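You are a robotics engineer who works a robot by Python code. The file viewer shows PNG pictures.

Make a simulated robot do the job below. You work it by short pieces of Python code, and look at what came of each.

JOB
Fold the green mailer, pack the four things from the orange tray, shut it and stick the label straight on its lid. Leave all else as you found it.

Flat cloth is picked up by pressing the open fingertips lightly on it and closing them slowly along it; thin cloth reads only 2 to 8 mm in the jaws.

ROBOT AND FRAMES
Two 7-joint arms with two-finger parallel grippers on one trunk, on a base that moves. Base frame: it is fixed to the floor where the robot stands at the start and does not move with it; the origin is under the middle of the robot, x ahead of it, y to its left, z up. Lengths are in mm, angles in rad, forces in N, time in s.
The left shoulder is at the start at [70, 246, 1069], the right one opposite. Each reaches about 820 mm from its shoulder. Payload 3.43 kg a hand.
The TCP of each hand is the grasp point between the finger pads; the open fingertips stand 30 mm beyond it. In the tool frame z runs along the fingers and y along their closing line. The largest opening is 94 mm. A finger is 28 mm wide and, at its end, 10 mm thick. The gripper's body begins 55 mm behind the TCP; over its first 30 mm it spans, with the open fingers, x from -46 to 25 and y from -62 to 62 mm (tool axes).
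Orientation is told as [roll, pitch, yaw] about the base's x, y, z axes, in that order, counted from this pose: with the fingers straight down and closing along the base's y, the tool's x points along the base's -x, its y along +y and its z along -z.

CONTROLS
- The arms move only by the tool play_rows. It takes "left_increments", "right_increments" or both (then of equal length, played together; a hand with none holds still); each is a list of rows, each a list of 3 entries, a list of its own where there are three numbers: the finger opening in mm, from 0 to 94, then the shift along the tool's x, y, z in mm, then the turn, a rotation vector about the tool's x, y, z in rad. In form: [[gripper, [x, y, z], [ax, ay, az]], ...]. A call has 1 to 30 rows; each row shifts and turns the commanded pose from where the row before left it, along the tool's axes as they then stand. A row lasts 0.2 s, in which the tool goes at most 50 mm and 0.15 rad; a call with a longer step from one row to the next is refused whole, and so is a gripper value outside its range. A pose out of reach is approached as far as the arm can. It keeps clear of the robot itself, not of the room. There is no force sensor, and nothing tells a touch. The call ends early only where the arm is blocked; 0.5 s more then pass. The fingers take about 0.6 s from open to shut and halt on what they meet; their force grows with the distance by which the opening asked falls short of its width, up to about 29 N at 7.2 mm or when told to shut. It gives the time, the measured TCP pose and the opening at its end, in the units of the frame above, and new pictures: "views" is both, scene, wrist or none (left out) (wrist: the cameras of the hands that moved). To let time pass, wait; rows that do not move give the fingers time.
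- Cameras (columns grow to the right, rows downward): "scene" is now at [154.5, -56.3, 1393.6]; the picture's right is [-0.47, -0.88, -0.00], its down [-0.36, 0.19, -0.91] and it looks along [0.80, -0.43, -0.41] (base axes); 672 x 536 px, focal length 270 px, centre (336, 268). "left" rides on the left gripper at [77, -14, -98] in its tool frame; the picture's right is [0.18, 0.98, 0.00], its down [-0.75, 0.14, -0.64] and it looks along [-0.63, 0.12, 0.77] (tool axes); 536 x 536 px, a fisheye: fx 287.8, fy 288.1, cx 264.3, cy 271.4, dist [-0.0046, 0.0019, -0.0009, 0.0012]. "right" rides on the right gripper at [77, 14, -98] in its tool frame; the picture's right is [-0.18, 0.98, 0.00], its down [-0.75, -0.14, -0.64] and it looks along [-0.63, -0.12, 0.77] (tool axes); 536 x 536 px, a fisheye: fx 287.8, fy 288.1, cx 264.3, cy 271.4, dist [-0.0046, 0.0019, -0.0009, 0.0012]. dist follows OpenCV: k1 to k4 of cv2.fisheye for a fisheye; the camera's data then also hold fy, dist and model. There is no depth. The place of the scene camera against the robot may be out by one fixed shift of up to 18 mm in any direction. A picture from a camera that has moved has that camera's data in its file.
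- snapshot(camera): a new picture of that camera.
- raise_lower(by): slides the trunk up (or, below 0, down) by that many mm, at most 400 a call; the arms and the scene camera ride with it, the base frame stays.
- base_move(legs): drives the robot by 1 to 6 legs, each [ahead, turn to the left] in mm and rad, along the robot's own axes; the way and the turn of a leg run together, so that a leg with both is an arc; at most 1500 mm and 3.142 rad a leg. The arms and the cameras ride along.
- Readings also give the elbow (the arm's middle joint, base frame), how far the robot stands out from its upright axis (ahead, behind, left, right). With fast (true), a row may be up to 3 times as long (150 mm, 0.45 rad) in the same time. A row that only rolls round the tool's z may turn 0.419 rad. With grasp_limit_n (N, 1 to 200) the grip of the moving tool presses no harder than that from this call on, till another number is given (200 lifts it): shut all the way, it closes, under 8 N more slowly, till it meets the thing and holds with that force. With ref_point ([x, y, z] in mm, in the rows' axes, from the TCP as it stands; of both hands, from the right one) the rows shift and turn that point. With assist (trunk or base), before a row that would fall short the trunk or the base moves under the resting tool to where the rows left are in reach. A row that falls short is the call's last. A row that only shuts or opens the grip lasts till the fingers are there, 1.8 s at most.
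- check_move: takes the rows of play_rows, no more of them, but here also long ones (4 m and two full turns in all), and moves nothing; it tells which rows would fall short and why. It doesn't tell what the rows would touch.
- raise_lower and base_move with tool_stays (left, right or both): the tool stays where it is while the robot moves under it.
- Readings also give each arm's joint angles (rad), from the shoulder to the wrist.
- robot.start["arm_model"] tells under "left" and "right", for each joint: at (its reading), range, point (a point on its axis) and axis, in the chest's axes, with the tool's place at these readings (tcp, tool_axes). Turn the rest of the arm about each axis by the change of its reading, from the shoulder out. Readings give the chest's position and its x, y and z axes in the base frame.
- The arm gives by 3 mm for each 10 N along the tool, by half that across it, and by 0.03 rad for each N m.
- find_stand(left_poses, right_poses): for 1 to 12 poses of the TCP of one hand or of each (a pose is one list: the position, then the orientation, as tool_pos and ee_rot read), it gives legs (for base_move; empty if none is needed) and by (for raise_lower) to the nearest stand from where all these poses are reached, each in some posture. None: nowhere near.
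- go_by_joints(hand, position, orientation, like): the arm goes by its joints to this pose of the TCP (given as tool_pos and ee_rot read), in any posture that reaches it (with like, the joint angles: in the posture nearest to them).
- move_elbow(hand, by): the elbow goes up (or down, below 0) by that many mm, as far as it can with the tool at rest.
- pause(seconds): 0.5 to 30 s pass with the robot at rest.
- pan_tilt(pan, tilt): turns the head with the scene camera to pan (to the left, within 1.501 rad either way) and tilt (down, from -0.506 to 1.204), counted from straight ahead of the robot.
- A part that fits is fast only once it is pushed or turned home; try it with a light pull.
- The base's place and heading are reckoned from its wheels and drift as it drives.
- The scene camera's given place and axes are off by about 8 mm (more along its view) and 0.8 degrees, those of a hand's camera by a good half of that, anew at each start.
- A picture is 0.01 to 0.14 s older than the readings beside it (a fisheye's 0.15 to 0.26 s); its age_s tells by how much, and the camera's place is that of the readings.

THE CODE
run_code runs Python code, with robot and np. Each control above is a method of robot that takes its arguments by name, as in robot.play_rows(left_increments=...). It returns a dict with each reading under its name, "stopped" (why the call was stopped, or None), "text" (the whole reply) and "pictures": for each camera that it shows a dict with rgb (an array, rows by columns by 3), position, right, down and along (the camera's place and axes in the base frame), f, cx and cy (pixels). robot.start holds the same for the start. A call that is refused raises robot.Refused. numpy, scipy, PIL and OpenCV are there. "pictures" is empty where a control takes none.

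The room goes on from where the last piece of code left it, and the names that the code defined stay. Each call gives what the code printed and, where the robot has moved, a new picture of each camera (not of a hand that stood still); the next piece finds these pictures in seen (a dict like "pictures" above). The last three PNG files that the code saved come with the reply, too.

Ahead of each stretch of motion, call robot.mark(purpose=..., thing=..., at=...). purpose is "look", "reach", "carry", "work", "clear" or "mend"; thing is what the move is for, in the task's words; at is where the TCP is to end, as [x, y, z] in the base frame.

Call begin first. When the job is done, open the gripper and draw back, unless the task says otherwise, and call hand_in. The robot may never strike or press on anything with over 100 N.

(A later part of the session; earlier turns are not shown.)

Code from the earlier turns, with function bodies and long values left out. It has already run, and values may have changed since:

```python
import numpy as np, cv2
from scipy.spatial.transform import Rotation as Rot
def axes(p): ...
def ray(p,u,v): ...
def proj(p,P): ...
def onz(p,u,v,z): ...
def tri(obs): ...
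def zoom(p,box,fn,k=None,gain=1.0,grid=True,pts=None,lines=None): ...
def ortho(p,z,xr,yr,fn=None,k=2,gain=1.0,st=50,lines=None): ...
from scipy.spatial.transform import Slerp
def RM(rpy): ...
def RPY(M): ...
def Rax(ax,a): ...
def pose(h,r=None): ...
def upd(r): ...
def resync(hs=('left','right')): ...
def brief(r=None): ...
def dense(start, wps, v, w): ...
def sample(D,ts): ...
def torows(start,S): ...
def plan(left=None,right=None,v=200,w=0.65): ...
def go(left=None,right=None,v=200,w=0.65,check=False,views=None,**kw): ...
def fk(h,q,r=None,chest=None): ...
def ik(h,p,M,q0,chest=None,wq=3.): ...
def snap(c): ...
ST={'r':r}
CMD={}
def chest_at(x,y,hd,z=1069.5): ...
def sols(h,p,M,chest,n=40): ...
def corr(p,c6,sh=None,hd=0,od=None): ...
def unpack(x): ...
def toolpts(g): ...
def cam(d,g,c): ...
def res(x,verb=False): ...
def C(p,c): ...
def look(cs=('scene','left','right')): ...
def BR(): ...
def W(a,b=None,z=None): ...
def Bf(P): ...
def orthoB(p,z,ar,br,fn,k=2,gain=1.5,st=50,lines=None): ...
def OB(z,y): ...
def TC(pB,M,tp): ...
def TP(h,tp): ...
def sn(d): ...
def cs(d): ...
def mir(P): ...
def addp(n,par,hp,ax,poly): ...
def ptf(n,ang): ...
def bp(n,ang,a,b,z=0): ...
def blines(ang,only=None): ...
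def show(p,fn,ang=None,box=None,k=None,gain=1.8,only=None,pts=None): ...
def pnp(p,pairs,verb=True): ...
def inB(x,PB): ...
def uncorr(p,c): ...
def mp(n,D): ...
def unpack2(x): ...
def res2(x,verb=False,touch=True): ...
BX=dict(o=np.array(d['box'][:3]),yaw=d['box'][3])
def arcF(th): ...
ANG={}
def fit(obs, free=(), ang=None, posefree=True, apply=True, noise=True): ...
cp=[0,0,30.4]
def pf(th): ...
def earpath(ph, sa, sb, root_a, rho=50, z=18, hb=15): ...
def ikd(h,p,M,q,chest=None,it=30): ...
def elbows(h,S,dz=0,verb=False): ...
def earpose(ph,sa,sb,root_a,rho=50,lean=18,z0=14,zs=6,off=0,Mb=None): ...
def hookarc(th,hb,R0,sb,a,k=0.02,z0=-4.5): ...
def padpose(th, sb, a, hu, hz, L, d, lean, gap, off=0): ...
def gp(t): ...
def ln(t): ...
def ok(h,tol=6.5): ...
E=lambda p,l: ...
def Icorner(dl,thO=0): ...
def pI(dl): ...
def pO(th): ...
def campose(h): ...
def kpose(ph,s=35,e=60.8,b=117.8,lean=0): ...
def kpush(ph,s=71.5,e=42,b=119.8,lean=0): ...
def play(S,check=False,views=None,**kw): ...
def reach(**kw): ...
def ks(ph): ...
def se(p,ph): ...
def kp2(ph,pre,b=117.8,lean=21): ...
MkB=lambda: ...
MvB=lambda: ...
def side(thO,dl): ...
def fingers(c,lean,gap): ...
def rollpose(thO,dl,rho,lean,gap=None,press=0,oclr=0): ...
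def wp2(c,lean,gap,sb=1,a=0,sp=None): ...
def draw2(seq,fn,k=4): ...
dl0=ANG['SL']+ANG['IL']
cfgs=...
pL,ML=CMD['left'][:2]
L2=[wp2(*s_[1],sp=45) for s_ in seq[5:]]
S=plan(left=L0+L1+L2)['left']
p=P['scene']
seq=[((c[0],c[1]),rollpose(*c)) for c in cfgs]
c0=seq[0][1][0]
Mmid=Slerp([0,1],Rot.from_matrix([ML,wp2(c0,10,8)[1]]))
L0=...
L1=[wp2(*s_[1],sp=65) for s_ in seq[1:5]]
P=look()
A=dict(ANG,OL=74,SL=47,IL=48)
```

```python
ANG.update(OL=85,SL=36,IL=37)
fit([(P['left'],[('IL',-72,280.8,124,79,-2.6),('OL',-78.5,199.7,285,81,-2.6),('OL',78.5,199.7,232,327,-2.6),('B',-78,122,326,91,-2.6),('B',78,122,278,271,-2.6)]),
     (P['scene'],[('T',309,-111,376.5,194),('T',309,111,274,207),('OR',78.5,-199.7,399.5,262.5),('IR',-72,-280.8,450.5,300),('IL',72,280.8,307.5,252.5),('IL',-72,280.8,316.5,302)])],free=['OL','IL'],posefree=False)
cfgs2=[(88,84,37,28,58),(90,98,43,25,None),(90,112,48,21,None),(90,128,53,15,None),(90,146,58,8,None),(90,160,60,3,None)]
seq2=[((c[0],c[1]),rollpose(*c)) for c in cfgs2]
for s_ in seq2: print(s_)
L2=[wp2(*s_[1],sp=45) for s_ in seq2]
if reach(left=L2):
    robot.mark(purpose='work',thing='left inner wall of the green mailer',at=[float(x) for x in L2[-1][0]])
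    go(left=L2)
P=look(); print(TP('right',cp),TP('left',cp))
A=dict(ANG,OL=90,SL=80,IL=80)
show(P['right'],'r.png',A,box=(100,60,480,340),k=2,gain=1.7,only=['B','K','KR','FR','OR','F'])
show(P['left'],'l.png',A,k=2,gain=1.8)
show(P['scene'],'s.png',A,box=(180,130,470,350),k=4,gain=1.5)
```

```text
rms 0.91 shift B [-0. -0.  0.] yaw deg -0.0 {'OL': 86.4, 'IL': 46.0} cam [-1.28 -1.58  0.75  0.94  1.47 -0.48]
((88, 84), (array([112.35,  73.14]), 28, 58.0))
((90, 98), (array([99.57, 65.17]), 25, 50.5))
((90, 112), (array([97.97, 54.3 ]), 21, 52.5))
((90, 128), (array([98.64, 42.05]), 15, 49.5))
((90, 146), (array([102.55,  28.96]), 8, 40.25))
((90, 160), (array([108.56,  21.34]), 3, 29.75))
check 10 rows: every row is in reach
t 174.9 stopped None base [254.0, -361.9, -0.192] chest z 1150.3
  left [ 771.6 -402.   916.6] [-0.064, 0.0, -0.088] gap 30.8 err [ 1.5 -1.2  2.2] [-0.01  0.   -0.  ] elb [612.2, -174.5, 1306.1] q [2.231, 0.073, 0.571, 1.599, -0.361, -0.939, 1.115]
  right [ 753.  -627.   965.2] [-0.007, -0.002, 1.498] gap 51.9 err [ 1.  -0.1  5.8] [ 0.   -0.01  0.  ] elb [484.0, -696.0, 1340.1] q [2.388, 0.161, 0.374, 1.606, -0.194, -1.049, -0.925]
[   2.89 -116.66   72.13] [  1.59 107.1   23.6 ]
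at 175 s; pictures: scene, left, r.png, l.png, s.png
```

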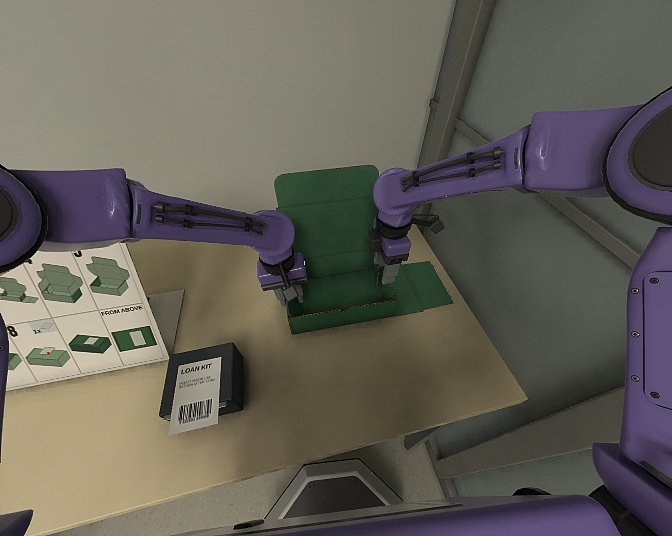

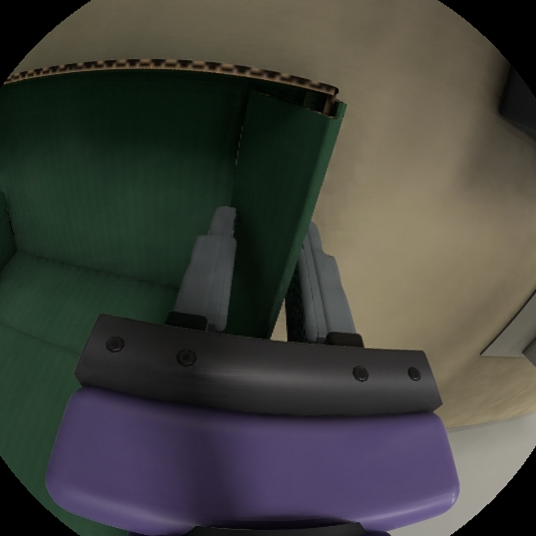

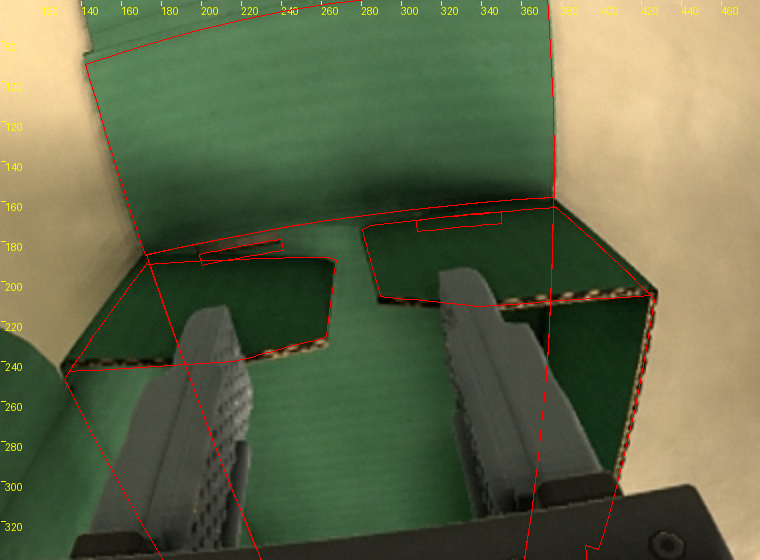

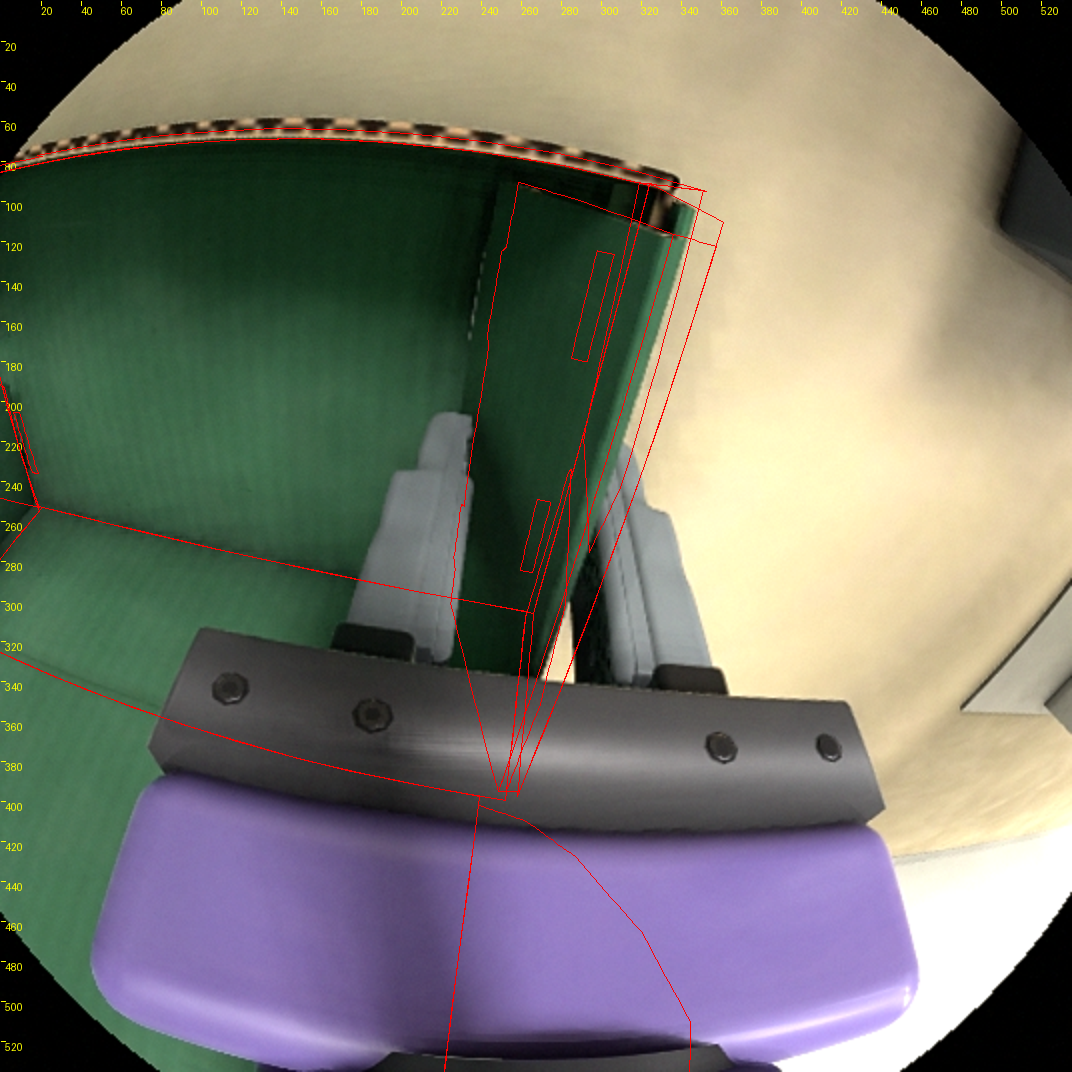

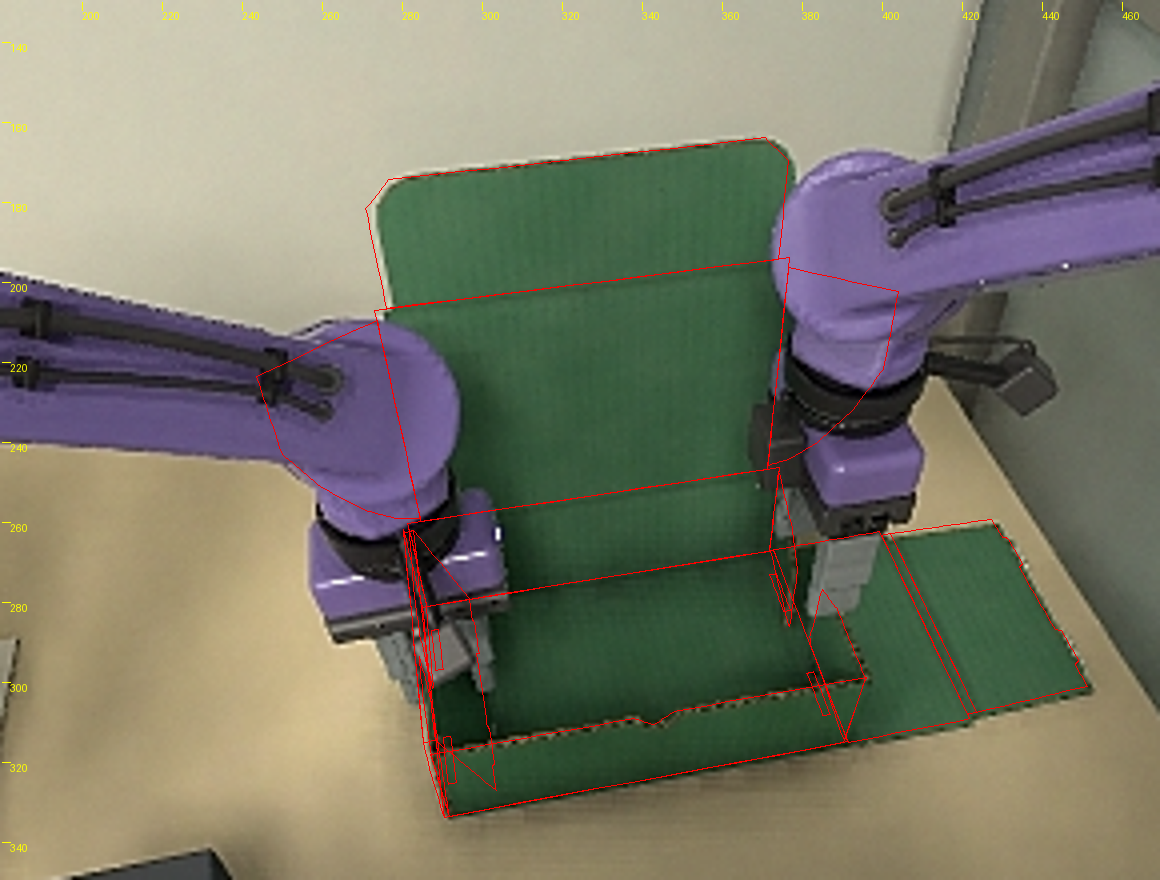

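```python
BX['o']=W(0,-3,0)
L3=[wp2([113,21],1.5,22,sp=12),wp2([117,20.5],0,12,sp=8),wp2([118,20.5],0,0,sp=4)]
robot.mark(purpose='work',thing='left inner wall of the green mailer',at=[float(x) for x in L3[-1][0]])
go(left=L3)
P=look(); print(TP('right',cp),TP('left',cp))
A=dict(ANG,OL=90,SL=90,IL=90)
show(P['left'],'l0.png',None,box=(200,50,380,260),k=5,gain=2.6)
show(P['left'],'l.png',A,box=(200,50,380,260),k=5,gain=2.6)
show(P['scene'],'s.png',None,box=(250,240,410,350),k=7,gain=1.8)
```

```text
t 176.8 stopped None base [254.0, -361.9, -0.192] chest z 1150.1
  left [ 771.  -396.1  915.8] [-0.002, 0.002, -0.092] gap 14.3 err [ 0.5 -0.2  2.2] [-0.    0.   -0.01] elb [610.1, -185.1, 1309.5] q [2.236, 0.037, 0.553, 1.585, -0.353, -0.983, 1.14]
  right [ 753.1 -626.3  965.3] [-0.007, 0.0, 1.498] gap 52.1 err [1.1 0.6 5.9] [-0.   -0.01  0.  ] elb [484.0, -696.0, 1340.1] q [2.388, 0.161, 0.374, 1.607, -0.194, -1.049, -0.923]
[   2.93 -113.02   72.23] [  0.42 117.81  22.73]
at 177 s; pictures: scene, left, l0.png, l.png, s.png
```

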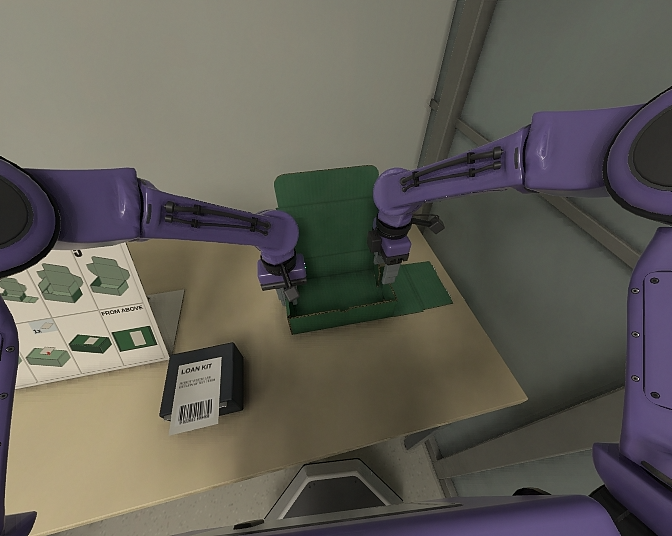

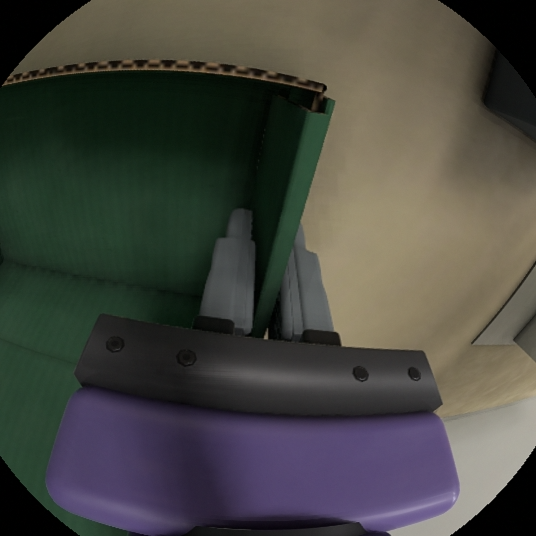

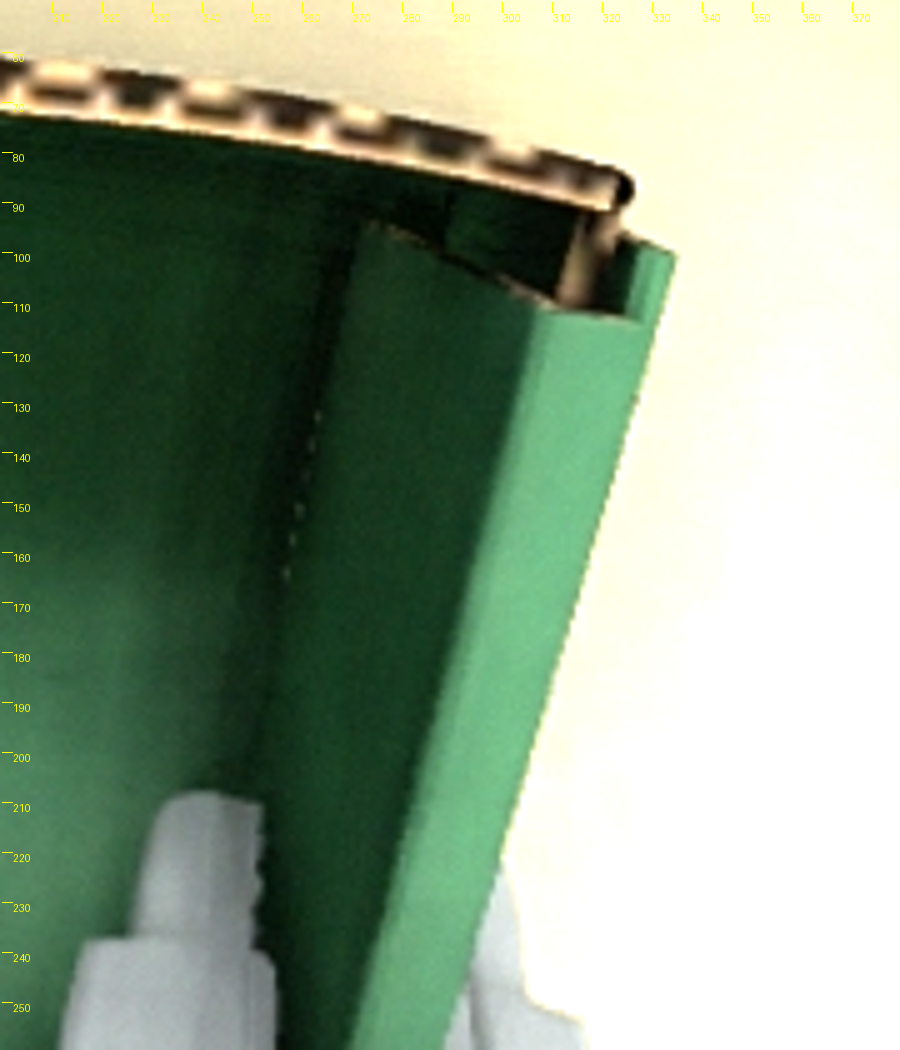

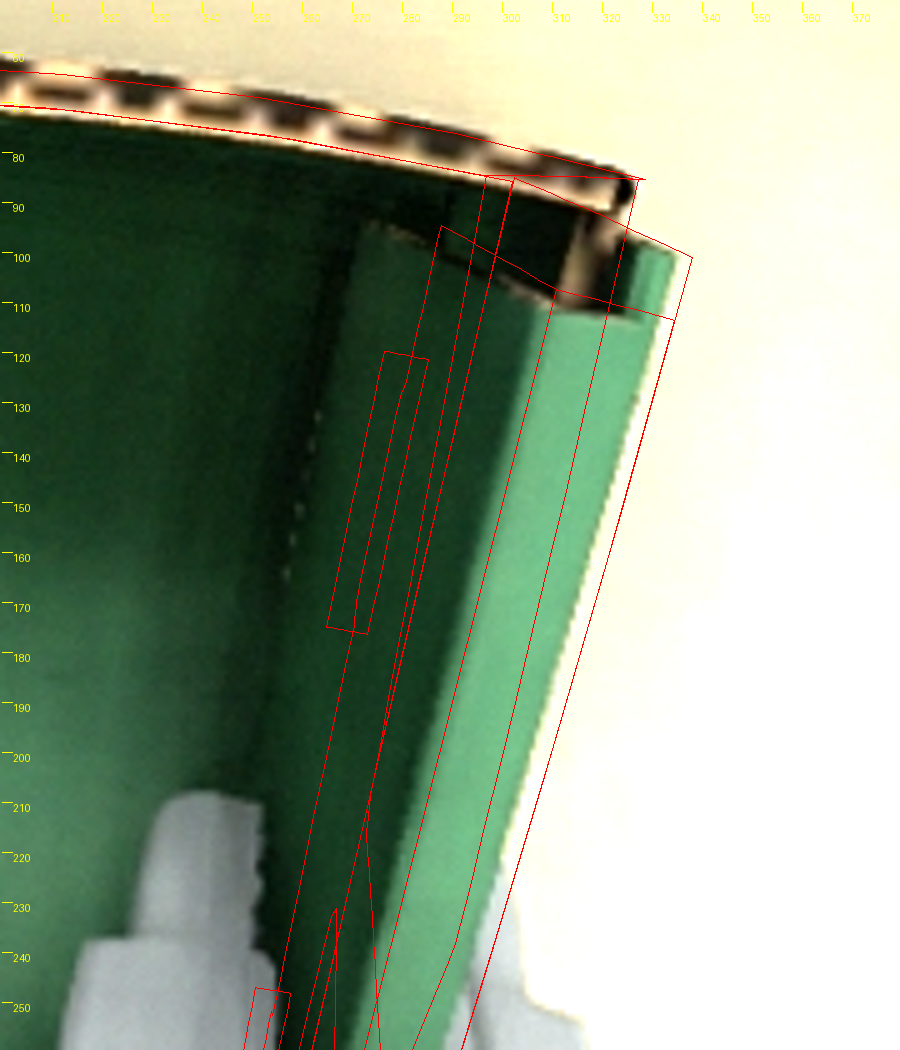

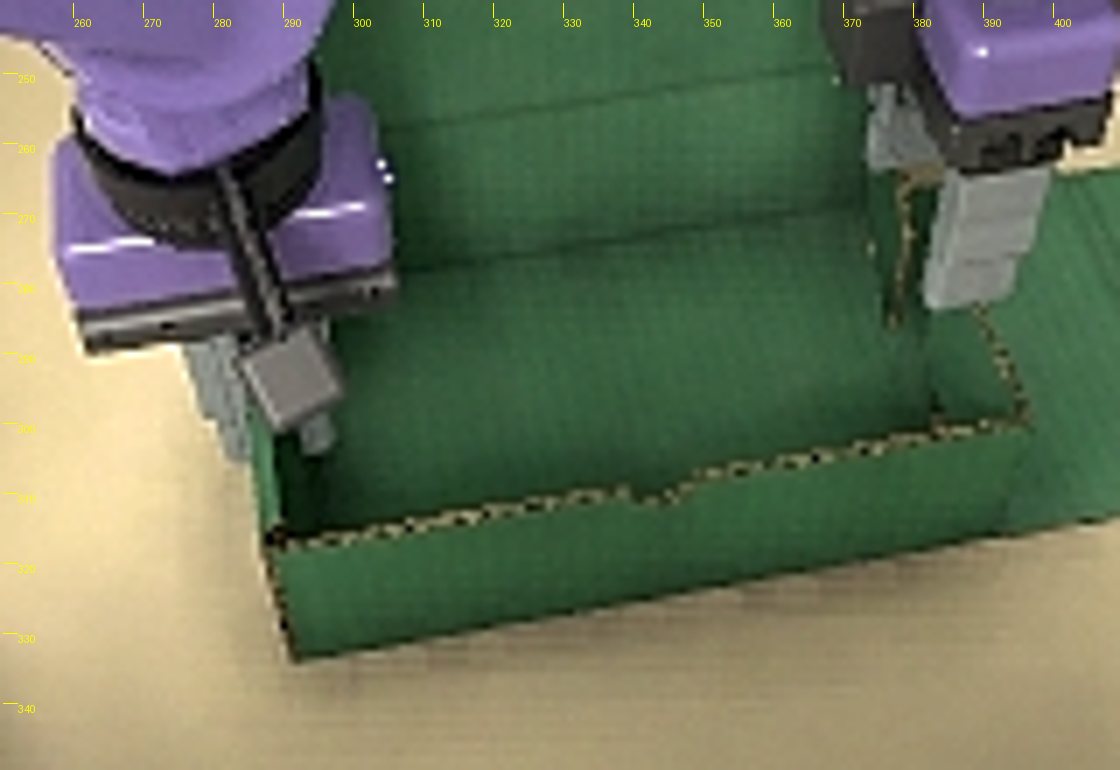

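```python
L3=[wp2([117,20.5],0,19,sp=4),wp2([118.5,3.5],-3,21,sp=35),wp2([120,3.5],-3,10,sp=4),wp2([120.4,3.5],-3,0,sp=1.5)]
S=plan(left=L3); print([(np.round(Bf(p+M@cp),1),round(g,1)) for p,M,g in S['left']])
robot.mark(purpose='work',thing='tabs of the left inner wall of the green mailer',at=[float(x) for x in L3[-1][0]])
go(left=L3)
P=look(); print(TP('right',cp),TP('left',cp))
show(P['left'],'l0.png',None,box=(200,50,380,260),k=5,gain=3)
show(P['left'],'l.png',A,box=(200,50,380,260),k=5,gain=3)
```

```text
[(array([  0. , 117.6,  20.5]), 7.5), (array([ -0. , 117.1,  18.9]), 19.2), (array([  0. , 117.7,  12. ]), 20.0), (array([  0. , 118.4,   5.2]), 20.8), (array([  0. , 119.1,   3.5]), 16.6), (array([  0. , 119.9,   3.5]), 10.8), (array([ -0. , 120.3,   3.5]), 3.7), (array([ -0. , 120.4,   3.5]), 0.0)]
t 179.8 stopped None base [254.0, -361.9, -0.192] chest z 1150.2
  left [ 771.2 -396.1  899.3] [0.018, 0.001, -0.09] gap 12.5 err [ 0.6 -1.   2.8] [-0.03  0.   -0.  ] elb [609.0, -197.5, 1300.8] q [2.203, 0.002, 0.532, 1.56, -0.36, -0.967, 1.143]
  right [ 752.9 -626.3  965.4] [-0.004, 0.001, 1.499] gap 52.0 err [0.9 0.6 6. ] [-0. -0.  0.] elb [484.0, -696.0, 1340.1] q [2.386, 0.159, 0.374, 1.604, -0.192, -1.054, -0.923]
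[   2.64 -113.06   72.33] [  0.65 118.43   6.24]
at 180 s; pictures: scene, left, l0.png, l.png
```

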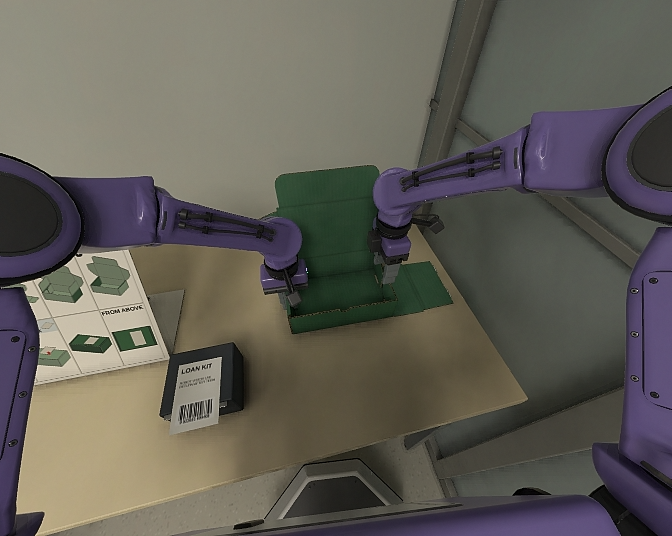

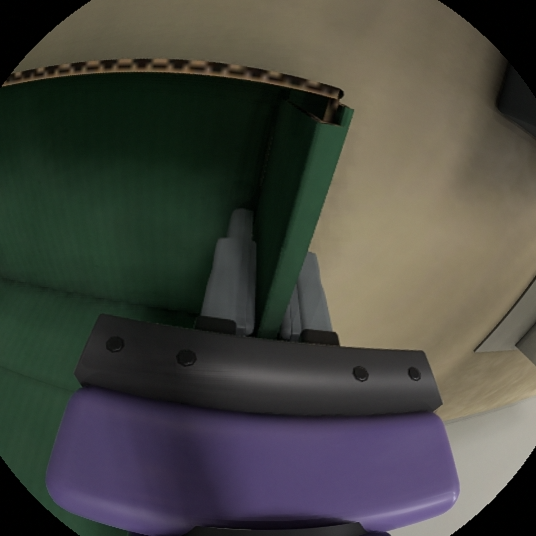

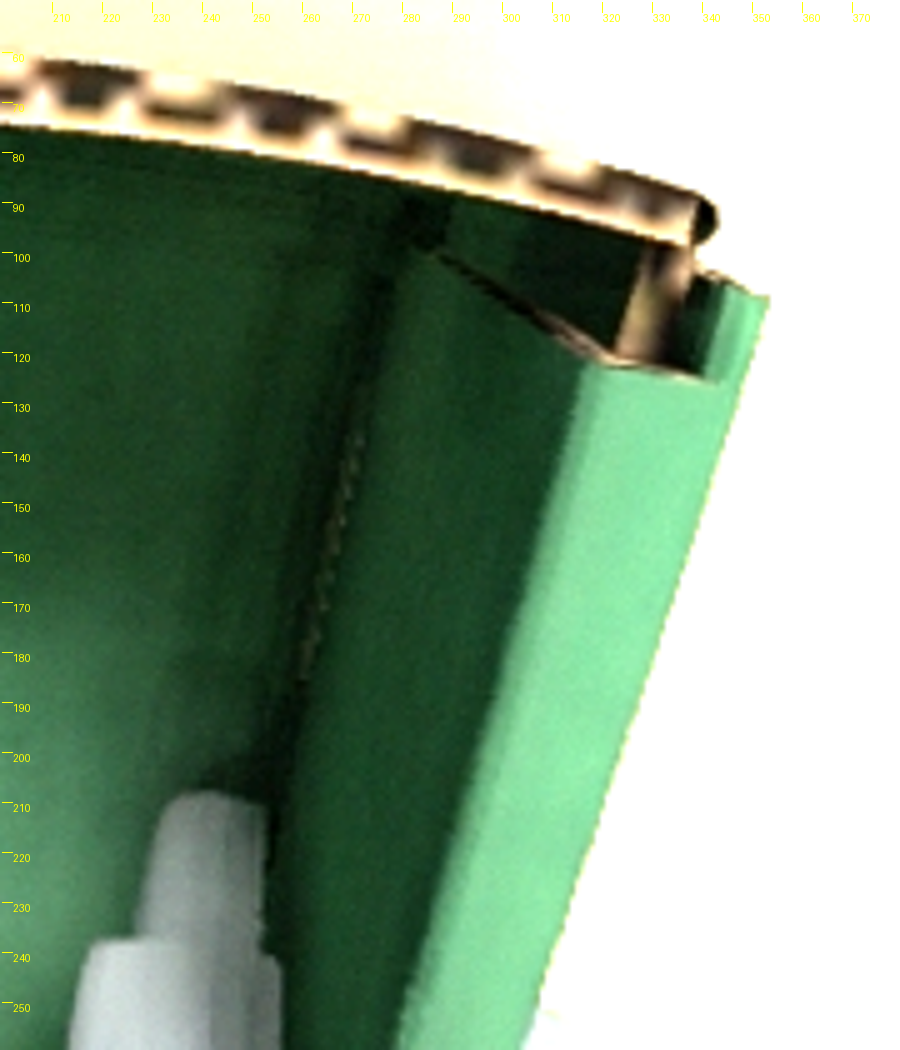

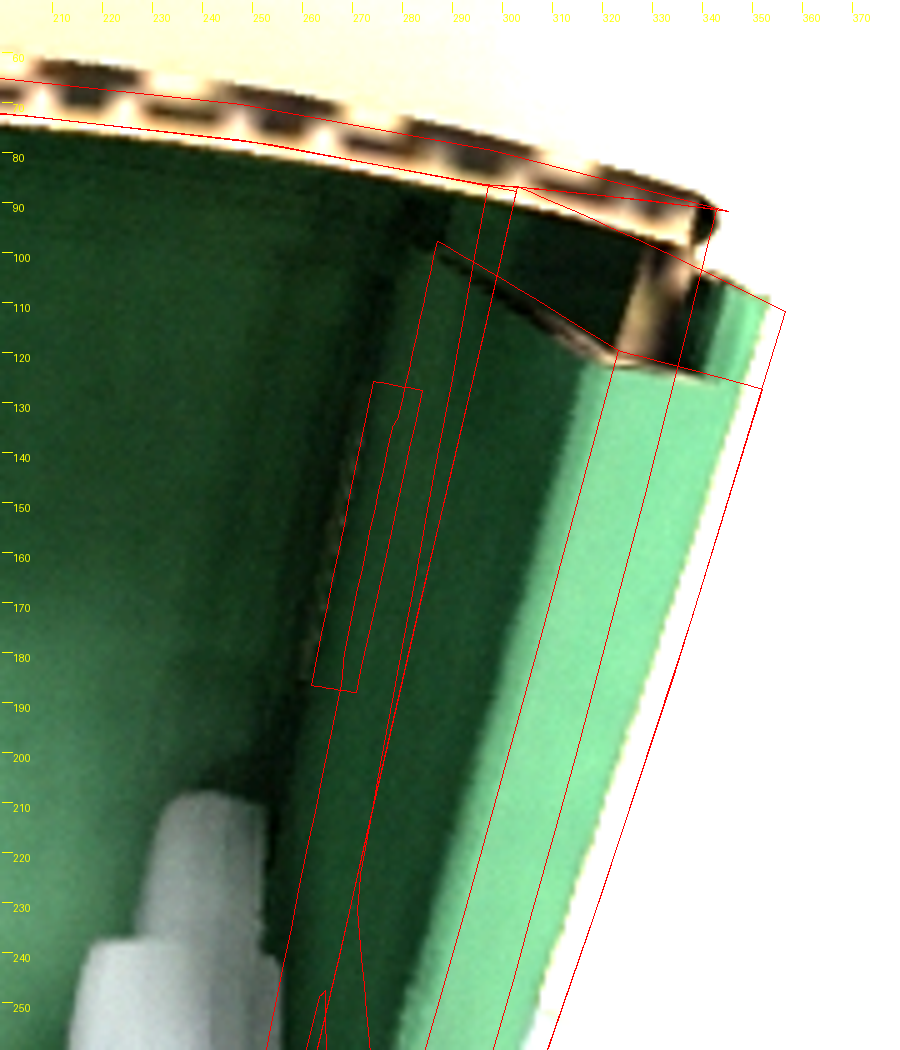

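```python
L4=[wp2([119,4],-1,13,sp=5),wp2([117,8],0,30,sp=12)]
robot.mark(purpose='clear',thing='left inner wall of the green mailer',at=[float(x) for x in L4[-1][0]])
go(left=L4)
P=look(); print(TP('right',cp),TP('left',cp))
show(P['left'],'l0.png',None,box=(200,50,380,260),k=5,gain=3)
show(P['left'],'l.png',A,box=(200,50,380,260),k=5,gain=3)
```

```text
t 181.0 stopped None base [254.0, -361.9, -0.192] chest z 1150.1
  left [ 769.8 -395.9  901.7] [-0.002, 0.002, -0.092] gap 30.5 err [-0.6  1.   0.6] [-0.    0.   -0.01] elb [612.9, -189.5, 1304.7] q [2.211, 0.019, 0.538, 1.576, -0.36, -0.951, 1.131]
  right [ 753.  -626.6  965.3] [-0.006, 0.001, 1.499] gap 51.7 err [1.  0.3 5.9] [-0.   -0.01  0.  ] elb [484.0, -696.0, 1340.1] q [2.388, 0.159, 0.374, 1.606, -0.194, -1.051, -0.923]
[   2.83 -113.35   72.23] [ -0.79 117.9    8.63]
at 181 s; pictures: scene, left, l0.png, l.png
```

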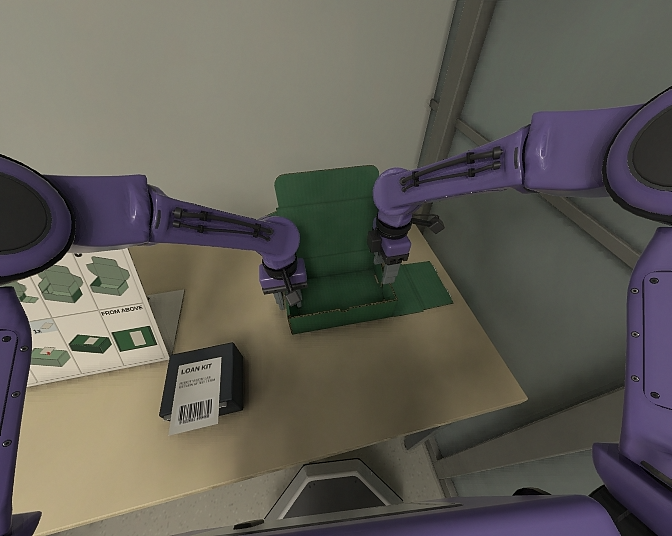

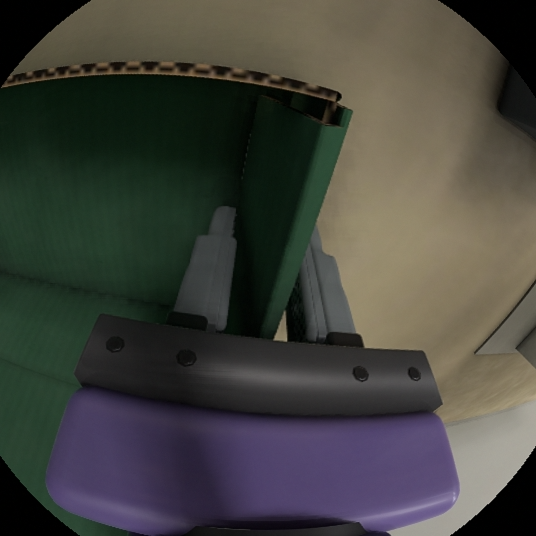

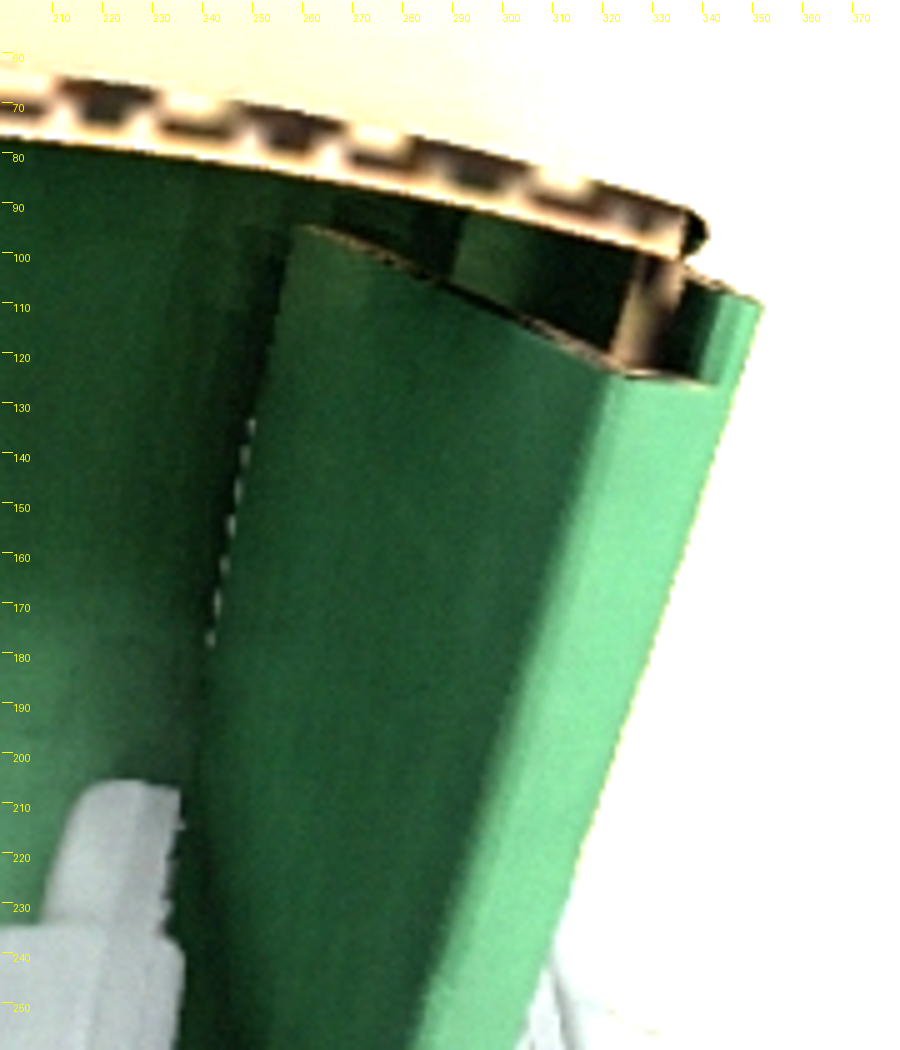

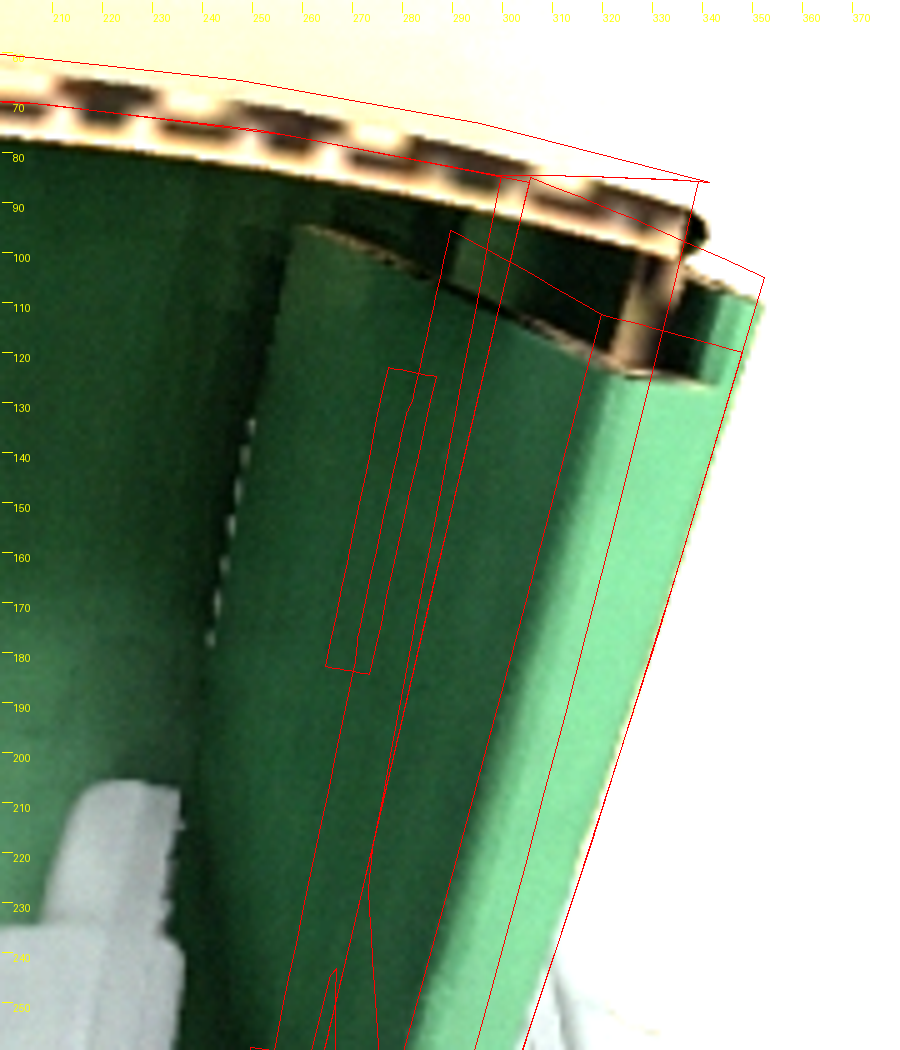

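```python
L3=[wp2([118.5,17],-9,36,sp=25),wp2([122,14],-10,28,sp=9),wp2([125,9],-10,20,sp=9),wp2([126.5,4],-10,12,sp=9),wp2([126.5,0],-10,0,sp=9)]
S=plan(left=L3); print([(np.round(Bf(p+M@cp),1),round(g,1)) for p,M,g in S['left']])
robot.mark(purpose='work',thing='tabs of the left inner wall of the green mailer',at=[float(x) for x in L3[-1][0]])
go(left=L3,w=0.4)
P=look(); print(TP('right',cp),TP('left',cp),TP('left',[0,-ST['r']['left_finger_gap']/2,30.4]))
show(P['left'],'l0.png',None,box=(200,50,400,280),k=5,gain=3)
show(P['left'],'l.png',A,box=(200,50,400,280),k=5,gain=3)
show(P['scene'],'s.png',None,box=(250,240,410,350),k=7,gain=1.8)
```

```text
[(array([  0. , 117.4,  10.3]), 31.6), (array([  0. , 118.2,  15. ]), 34.7), (array([  0. , 119.3,  16.3]), 34.1), (array([  0. , 120.8,  15.1]), 30.8), (array([  0. , 122.1,  13.8]), 27.7), (array([  0. , 123. ,  12.3]), 25.3), (array([  0. , 123.9,  10.8]), 22.9), (array([  0. , 124.8,   9.3]), 20.5), (array([  0. , 125.4,   7.7]), 17.9), (array([  0. , 125.9,   6. ]), 15.2), (array([  0. , 126.4,   4.3]), 12.5), (array([  0. , 126.5,   2.6]), 7.8), (array([  0. , 126.5,   0.9]), 2.6), (array([  0. , 126.5,   0. ]), 0.0)]
t 183.9 stopped None base [254.0, -361.9, -0.192] chest z 1149.0
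  left [ 771.2 -394.   907.3] [0.122, -0.001, -0.095] gap 17.1 err [ 0.4 -1.3 14.7] [-0.05  0.   -0.01] elb [605.3, -213.0, 1299.6] q [2.211, -0.061, 0.529, 1.513, -0.335, -1.084, 1.21]
  right [ 752.9 -626.4  965.3] [-0.009, 0.002, 1.497] gap 51.6 err [0.9 0.5 5.9] [-0.   -0.01  0.  ] elb [484.8, -691.7, 1338.3] q [2.384, 0.159, 0.374, 1.6, -0.194, -1.051, -0.923]
[   2.8  -113.19   72.23] [  0.56 123.67  14.46] [  0.49 115.19  13.42]
at 184 s; pictures: scene, left, l0.png, l.png, s.png
```

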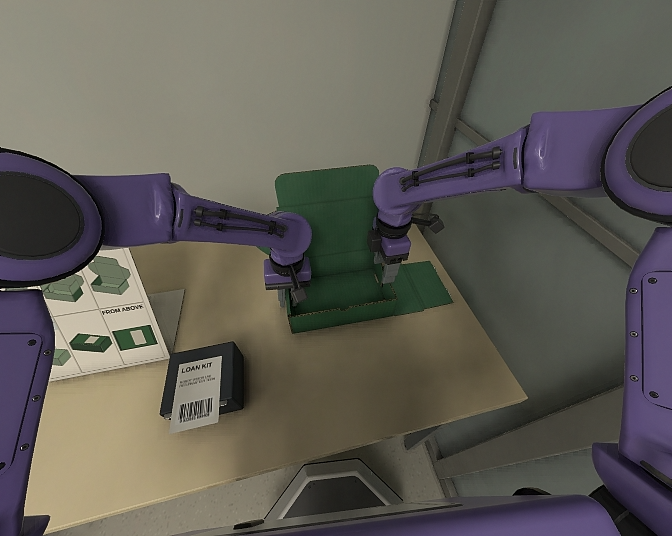

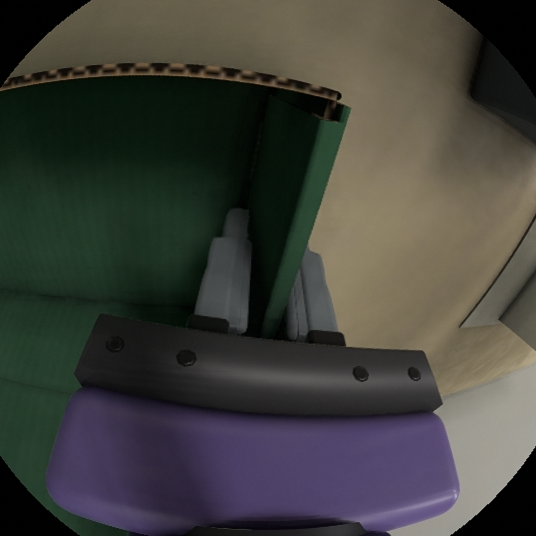

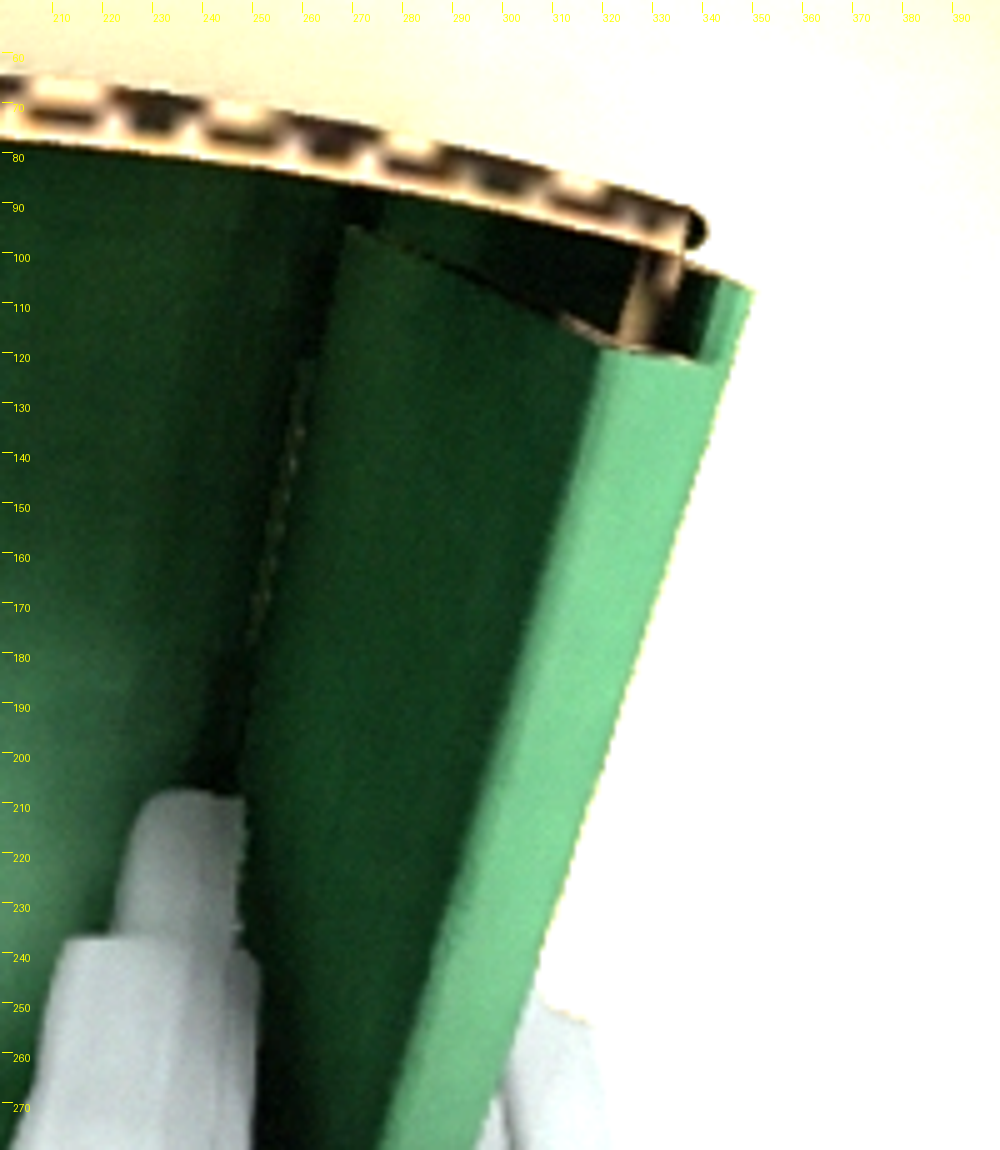

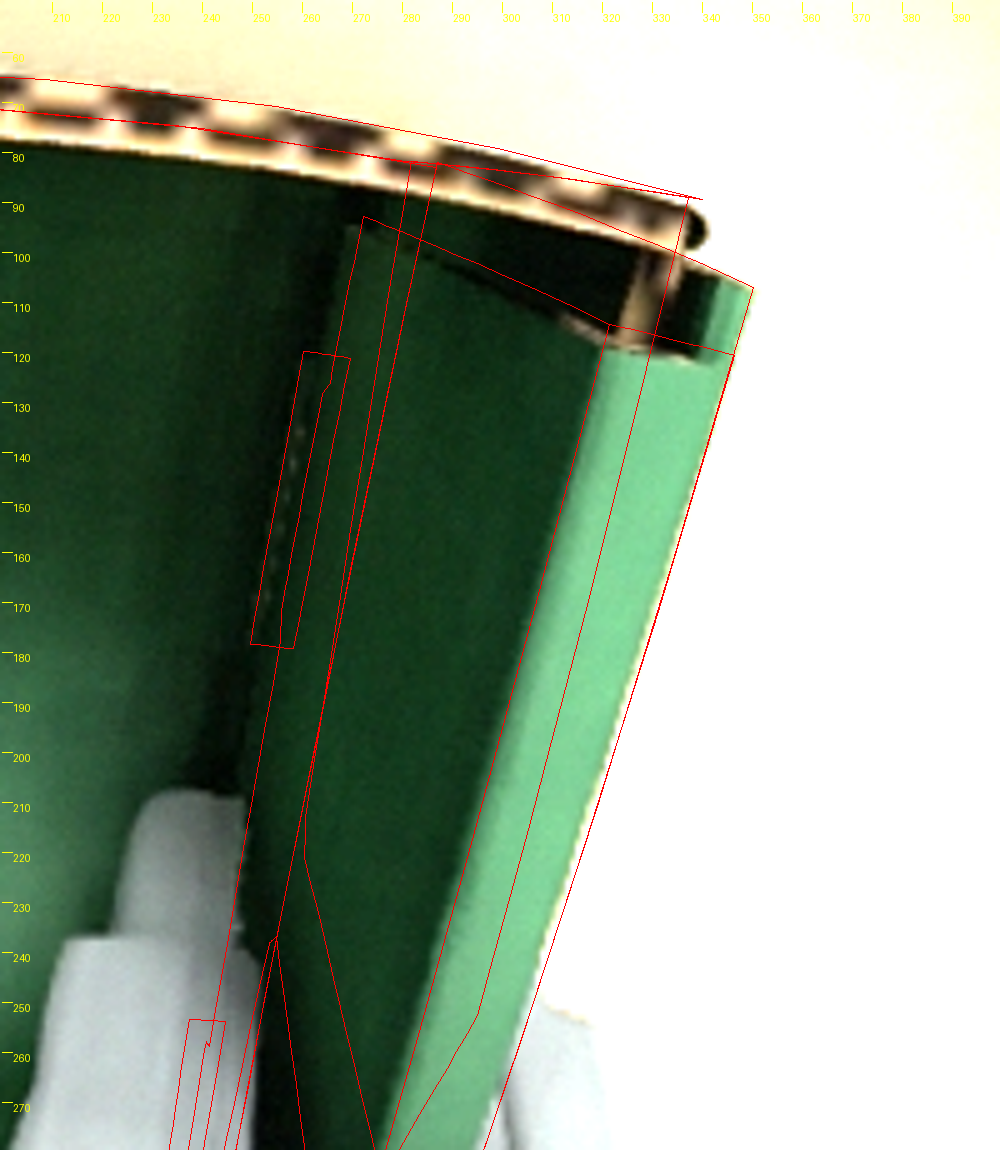

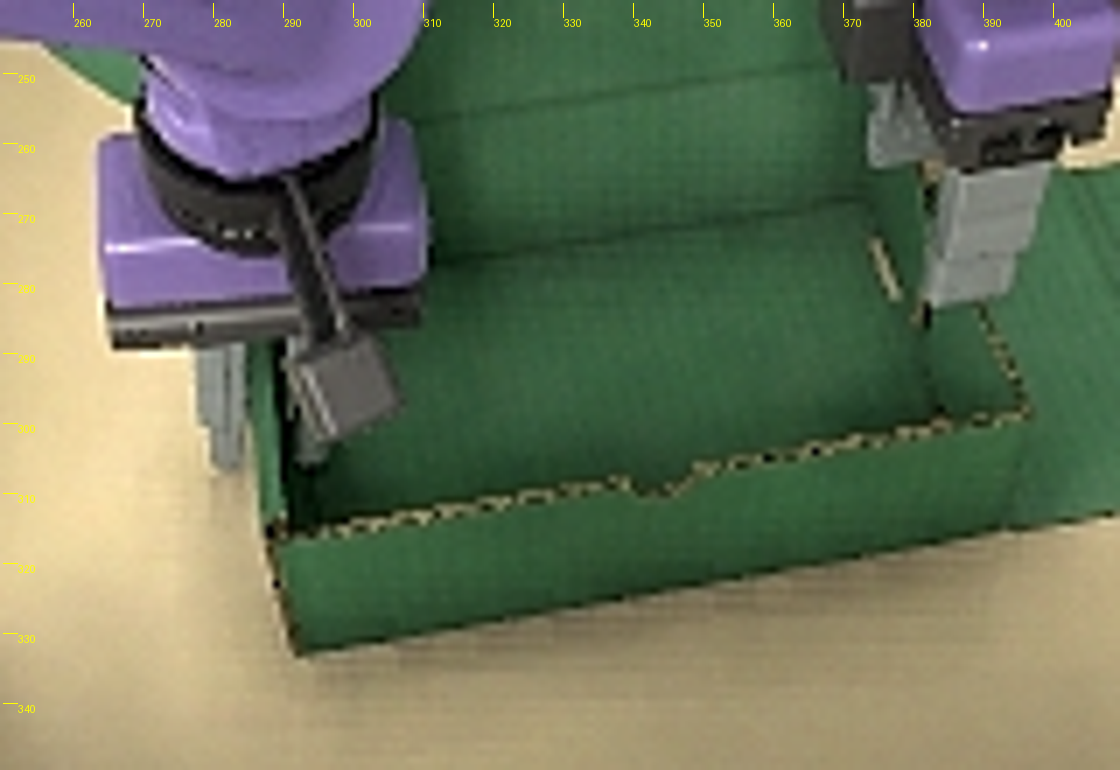

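```python
L4=[wp2([125,13],-8,0,sp=30),wp2([124,14],-7,20,sp=5),wp2([118,17],0,32,sp=20)]
robot.mark(purpose='clear',thing='left inner wall of the green mailer',at=[float(x) for x in L4[-1][0]])
go(left=L4)
P=look(); print(TP('right',cp),TP('left',cp))
show(P['left'],'l0.png',None,box=(200,50,380,260),k=5,gain=3)
show(P['right'],'r.png',A,box=(100,60,480,340),k=2,gain=1.7,only=['B','K','KR','FR','OR','F'])
```

```text
t 186.2 stopped None base [254.0, -361.9, -0.192] chest z 1149.4
  left [ 771.9 -396.   912.5] [-0.003, 0.0, -0.088] gap 32.3 err [ 1.4 -0.1  2.4] [-0.  0. -0.] elb [608.9, -188.8, 1308.3] q [2.232, 0.03, 0.548, 1.58, -0.349, -0.981, 1.141]
  right [ 753.1 -626.6  965.3] [-0.007, 0.002, 1.497] gap 51.9 err [1.1 0.3 5.9] [-0.   -0.01  0.  ] elb [482.4, -694.8, 1341.2] q [2.391, 0.159, 0.374, 1.606, -0.192, -1.052, -0.922]
[   2.96 -113.38   72.23] [  1.37 117.95  19.43]
at 186 s; pictures: scene, left, l0.png, r.png
```

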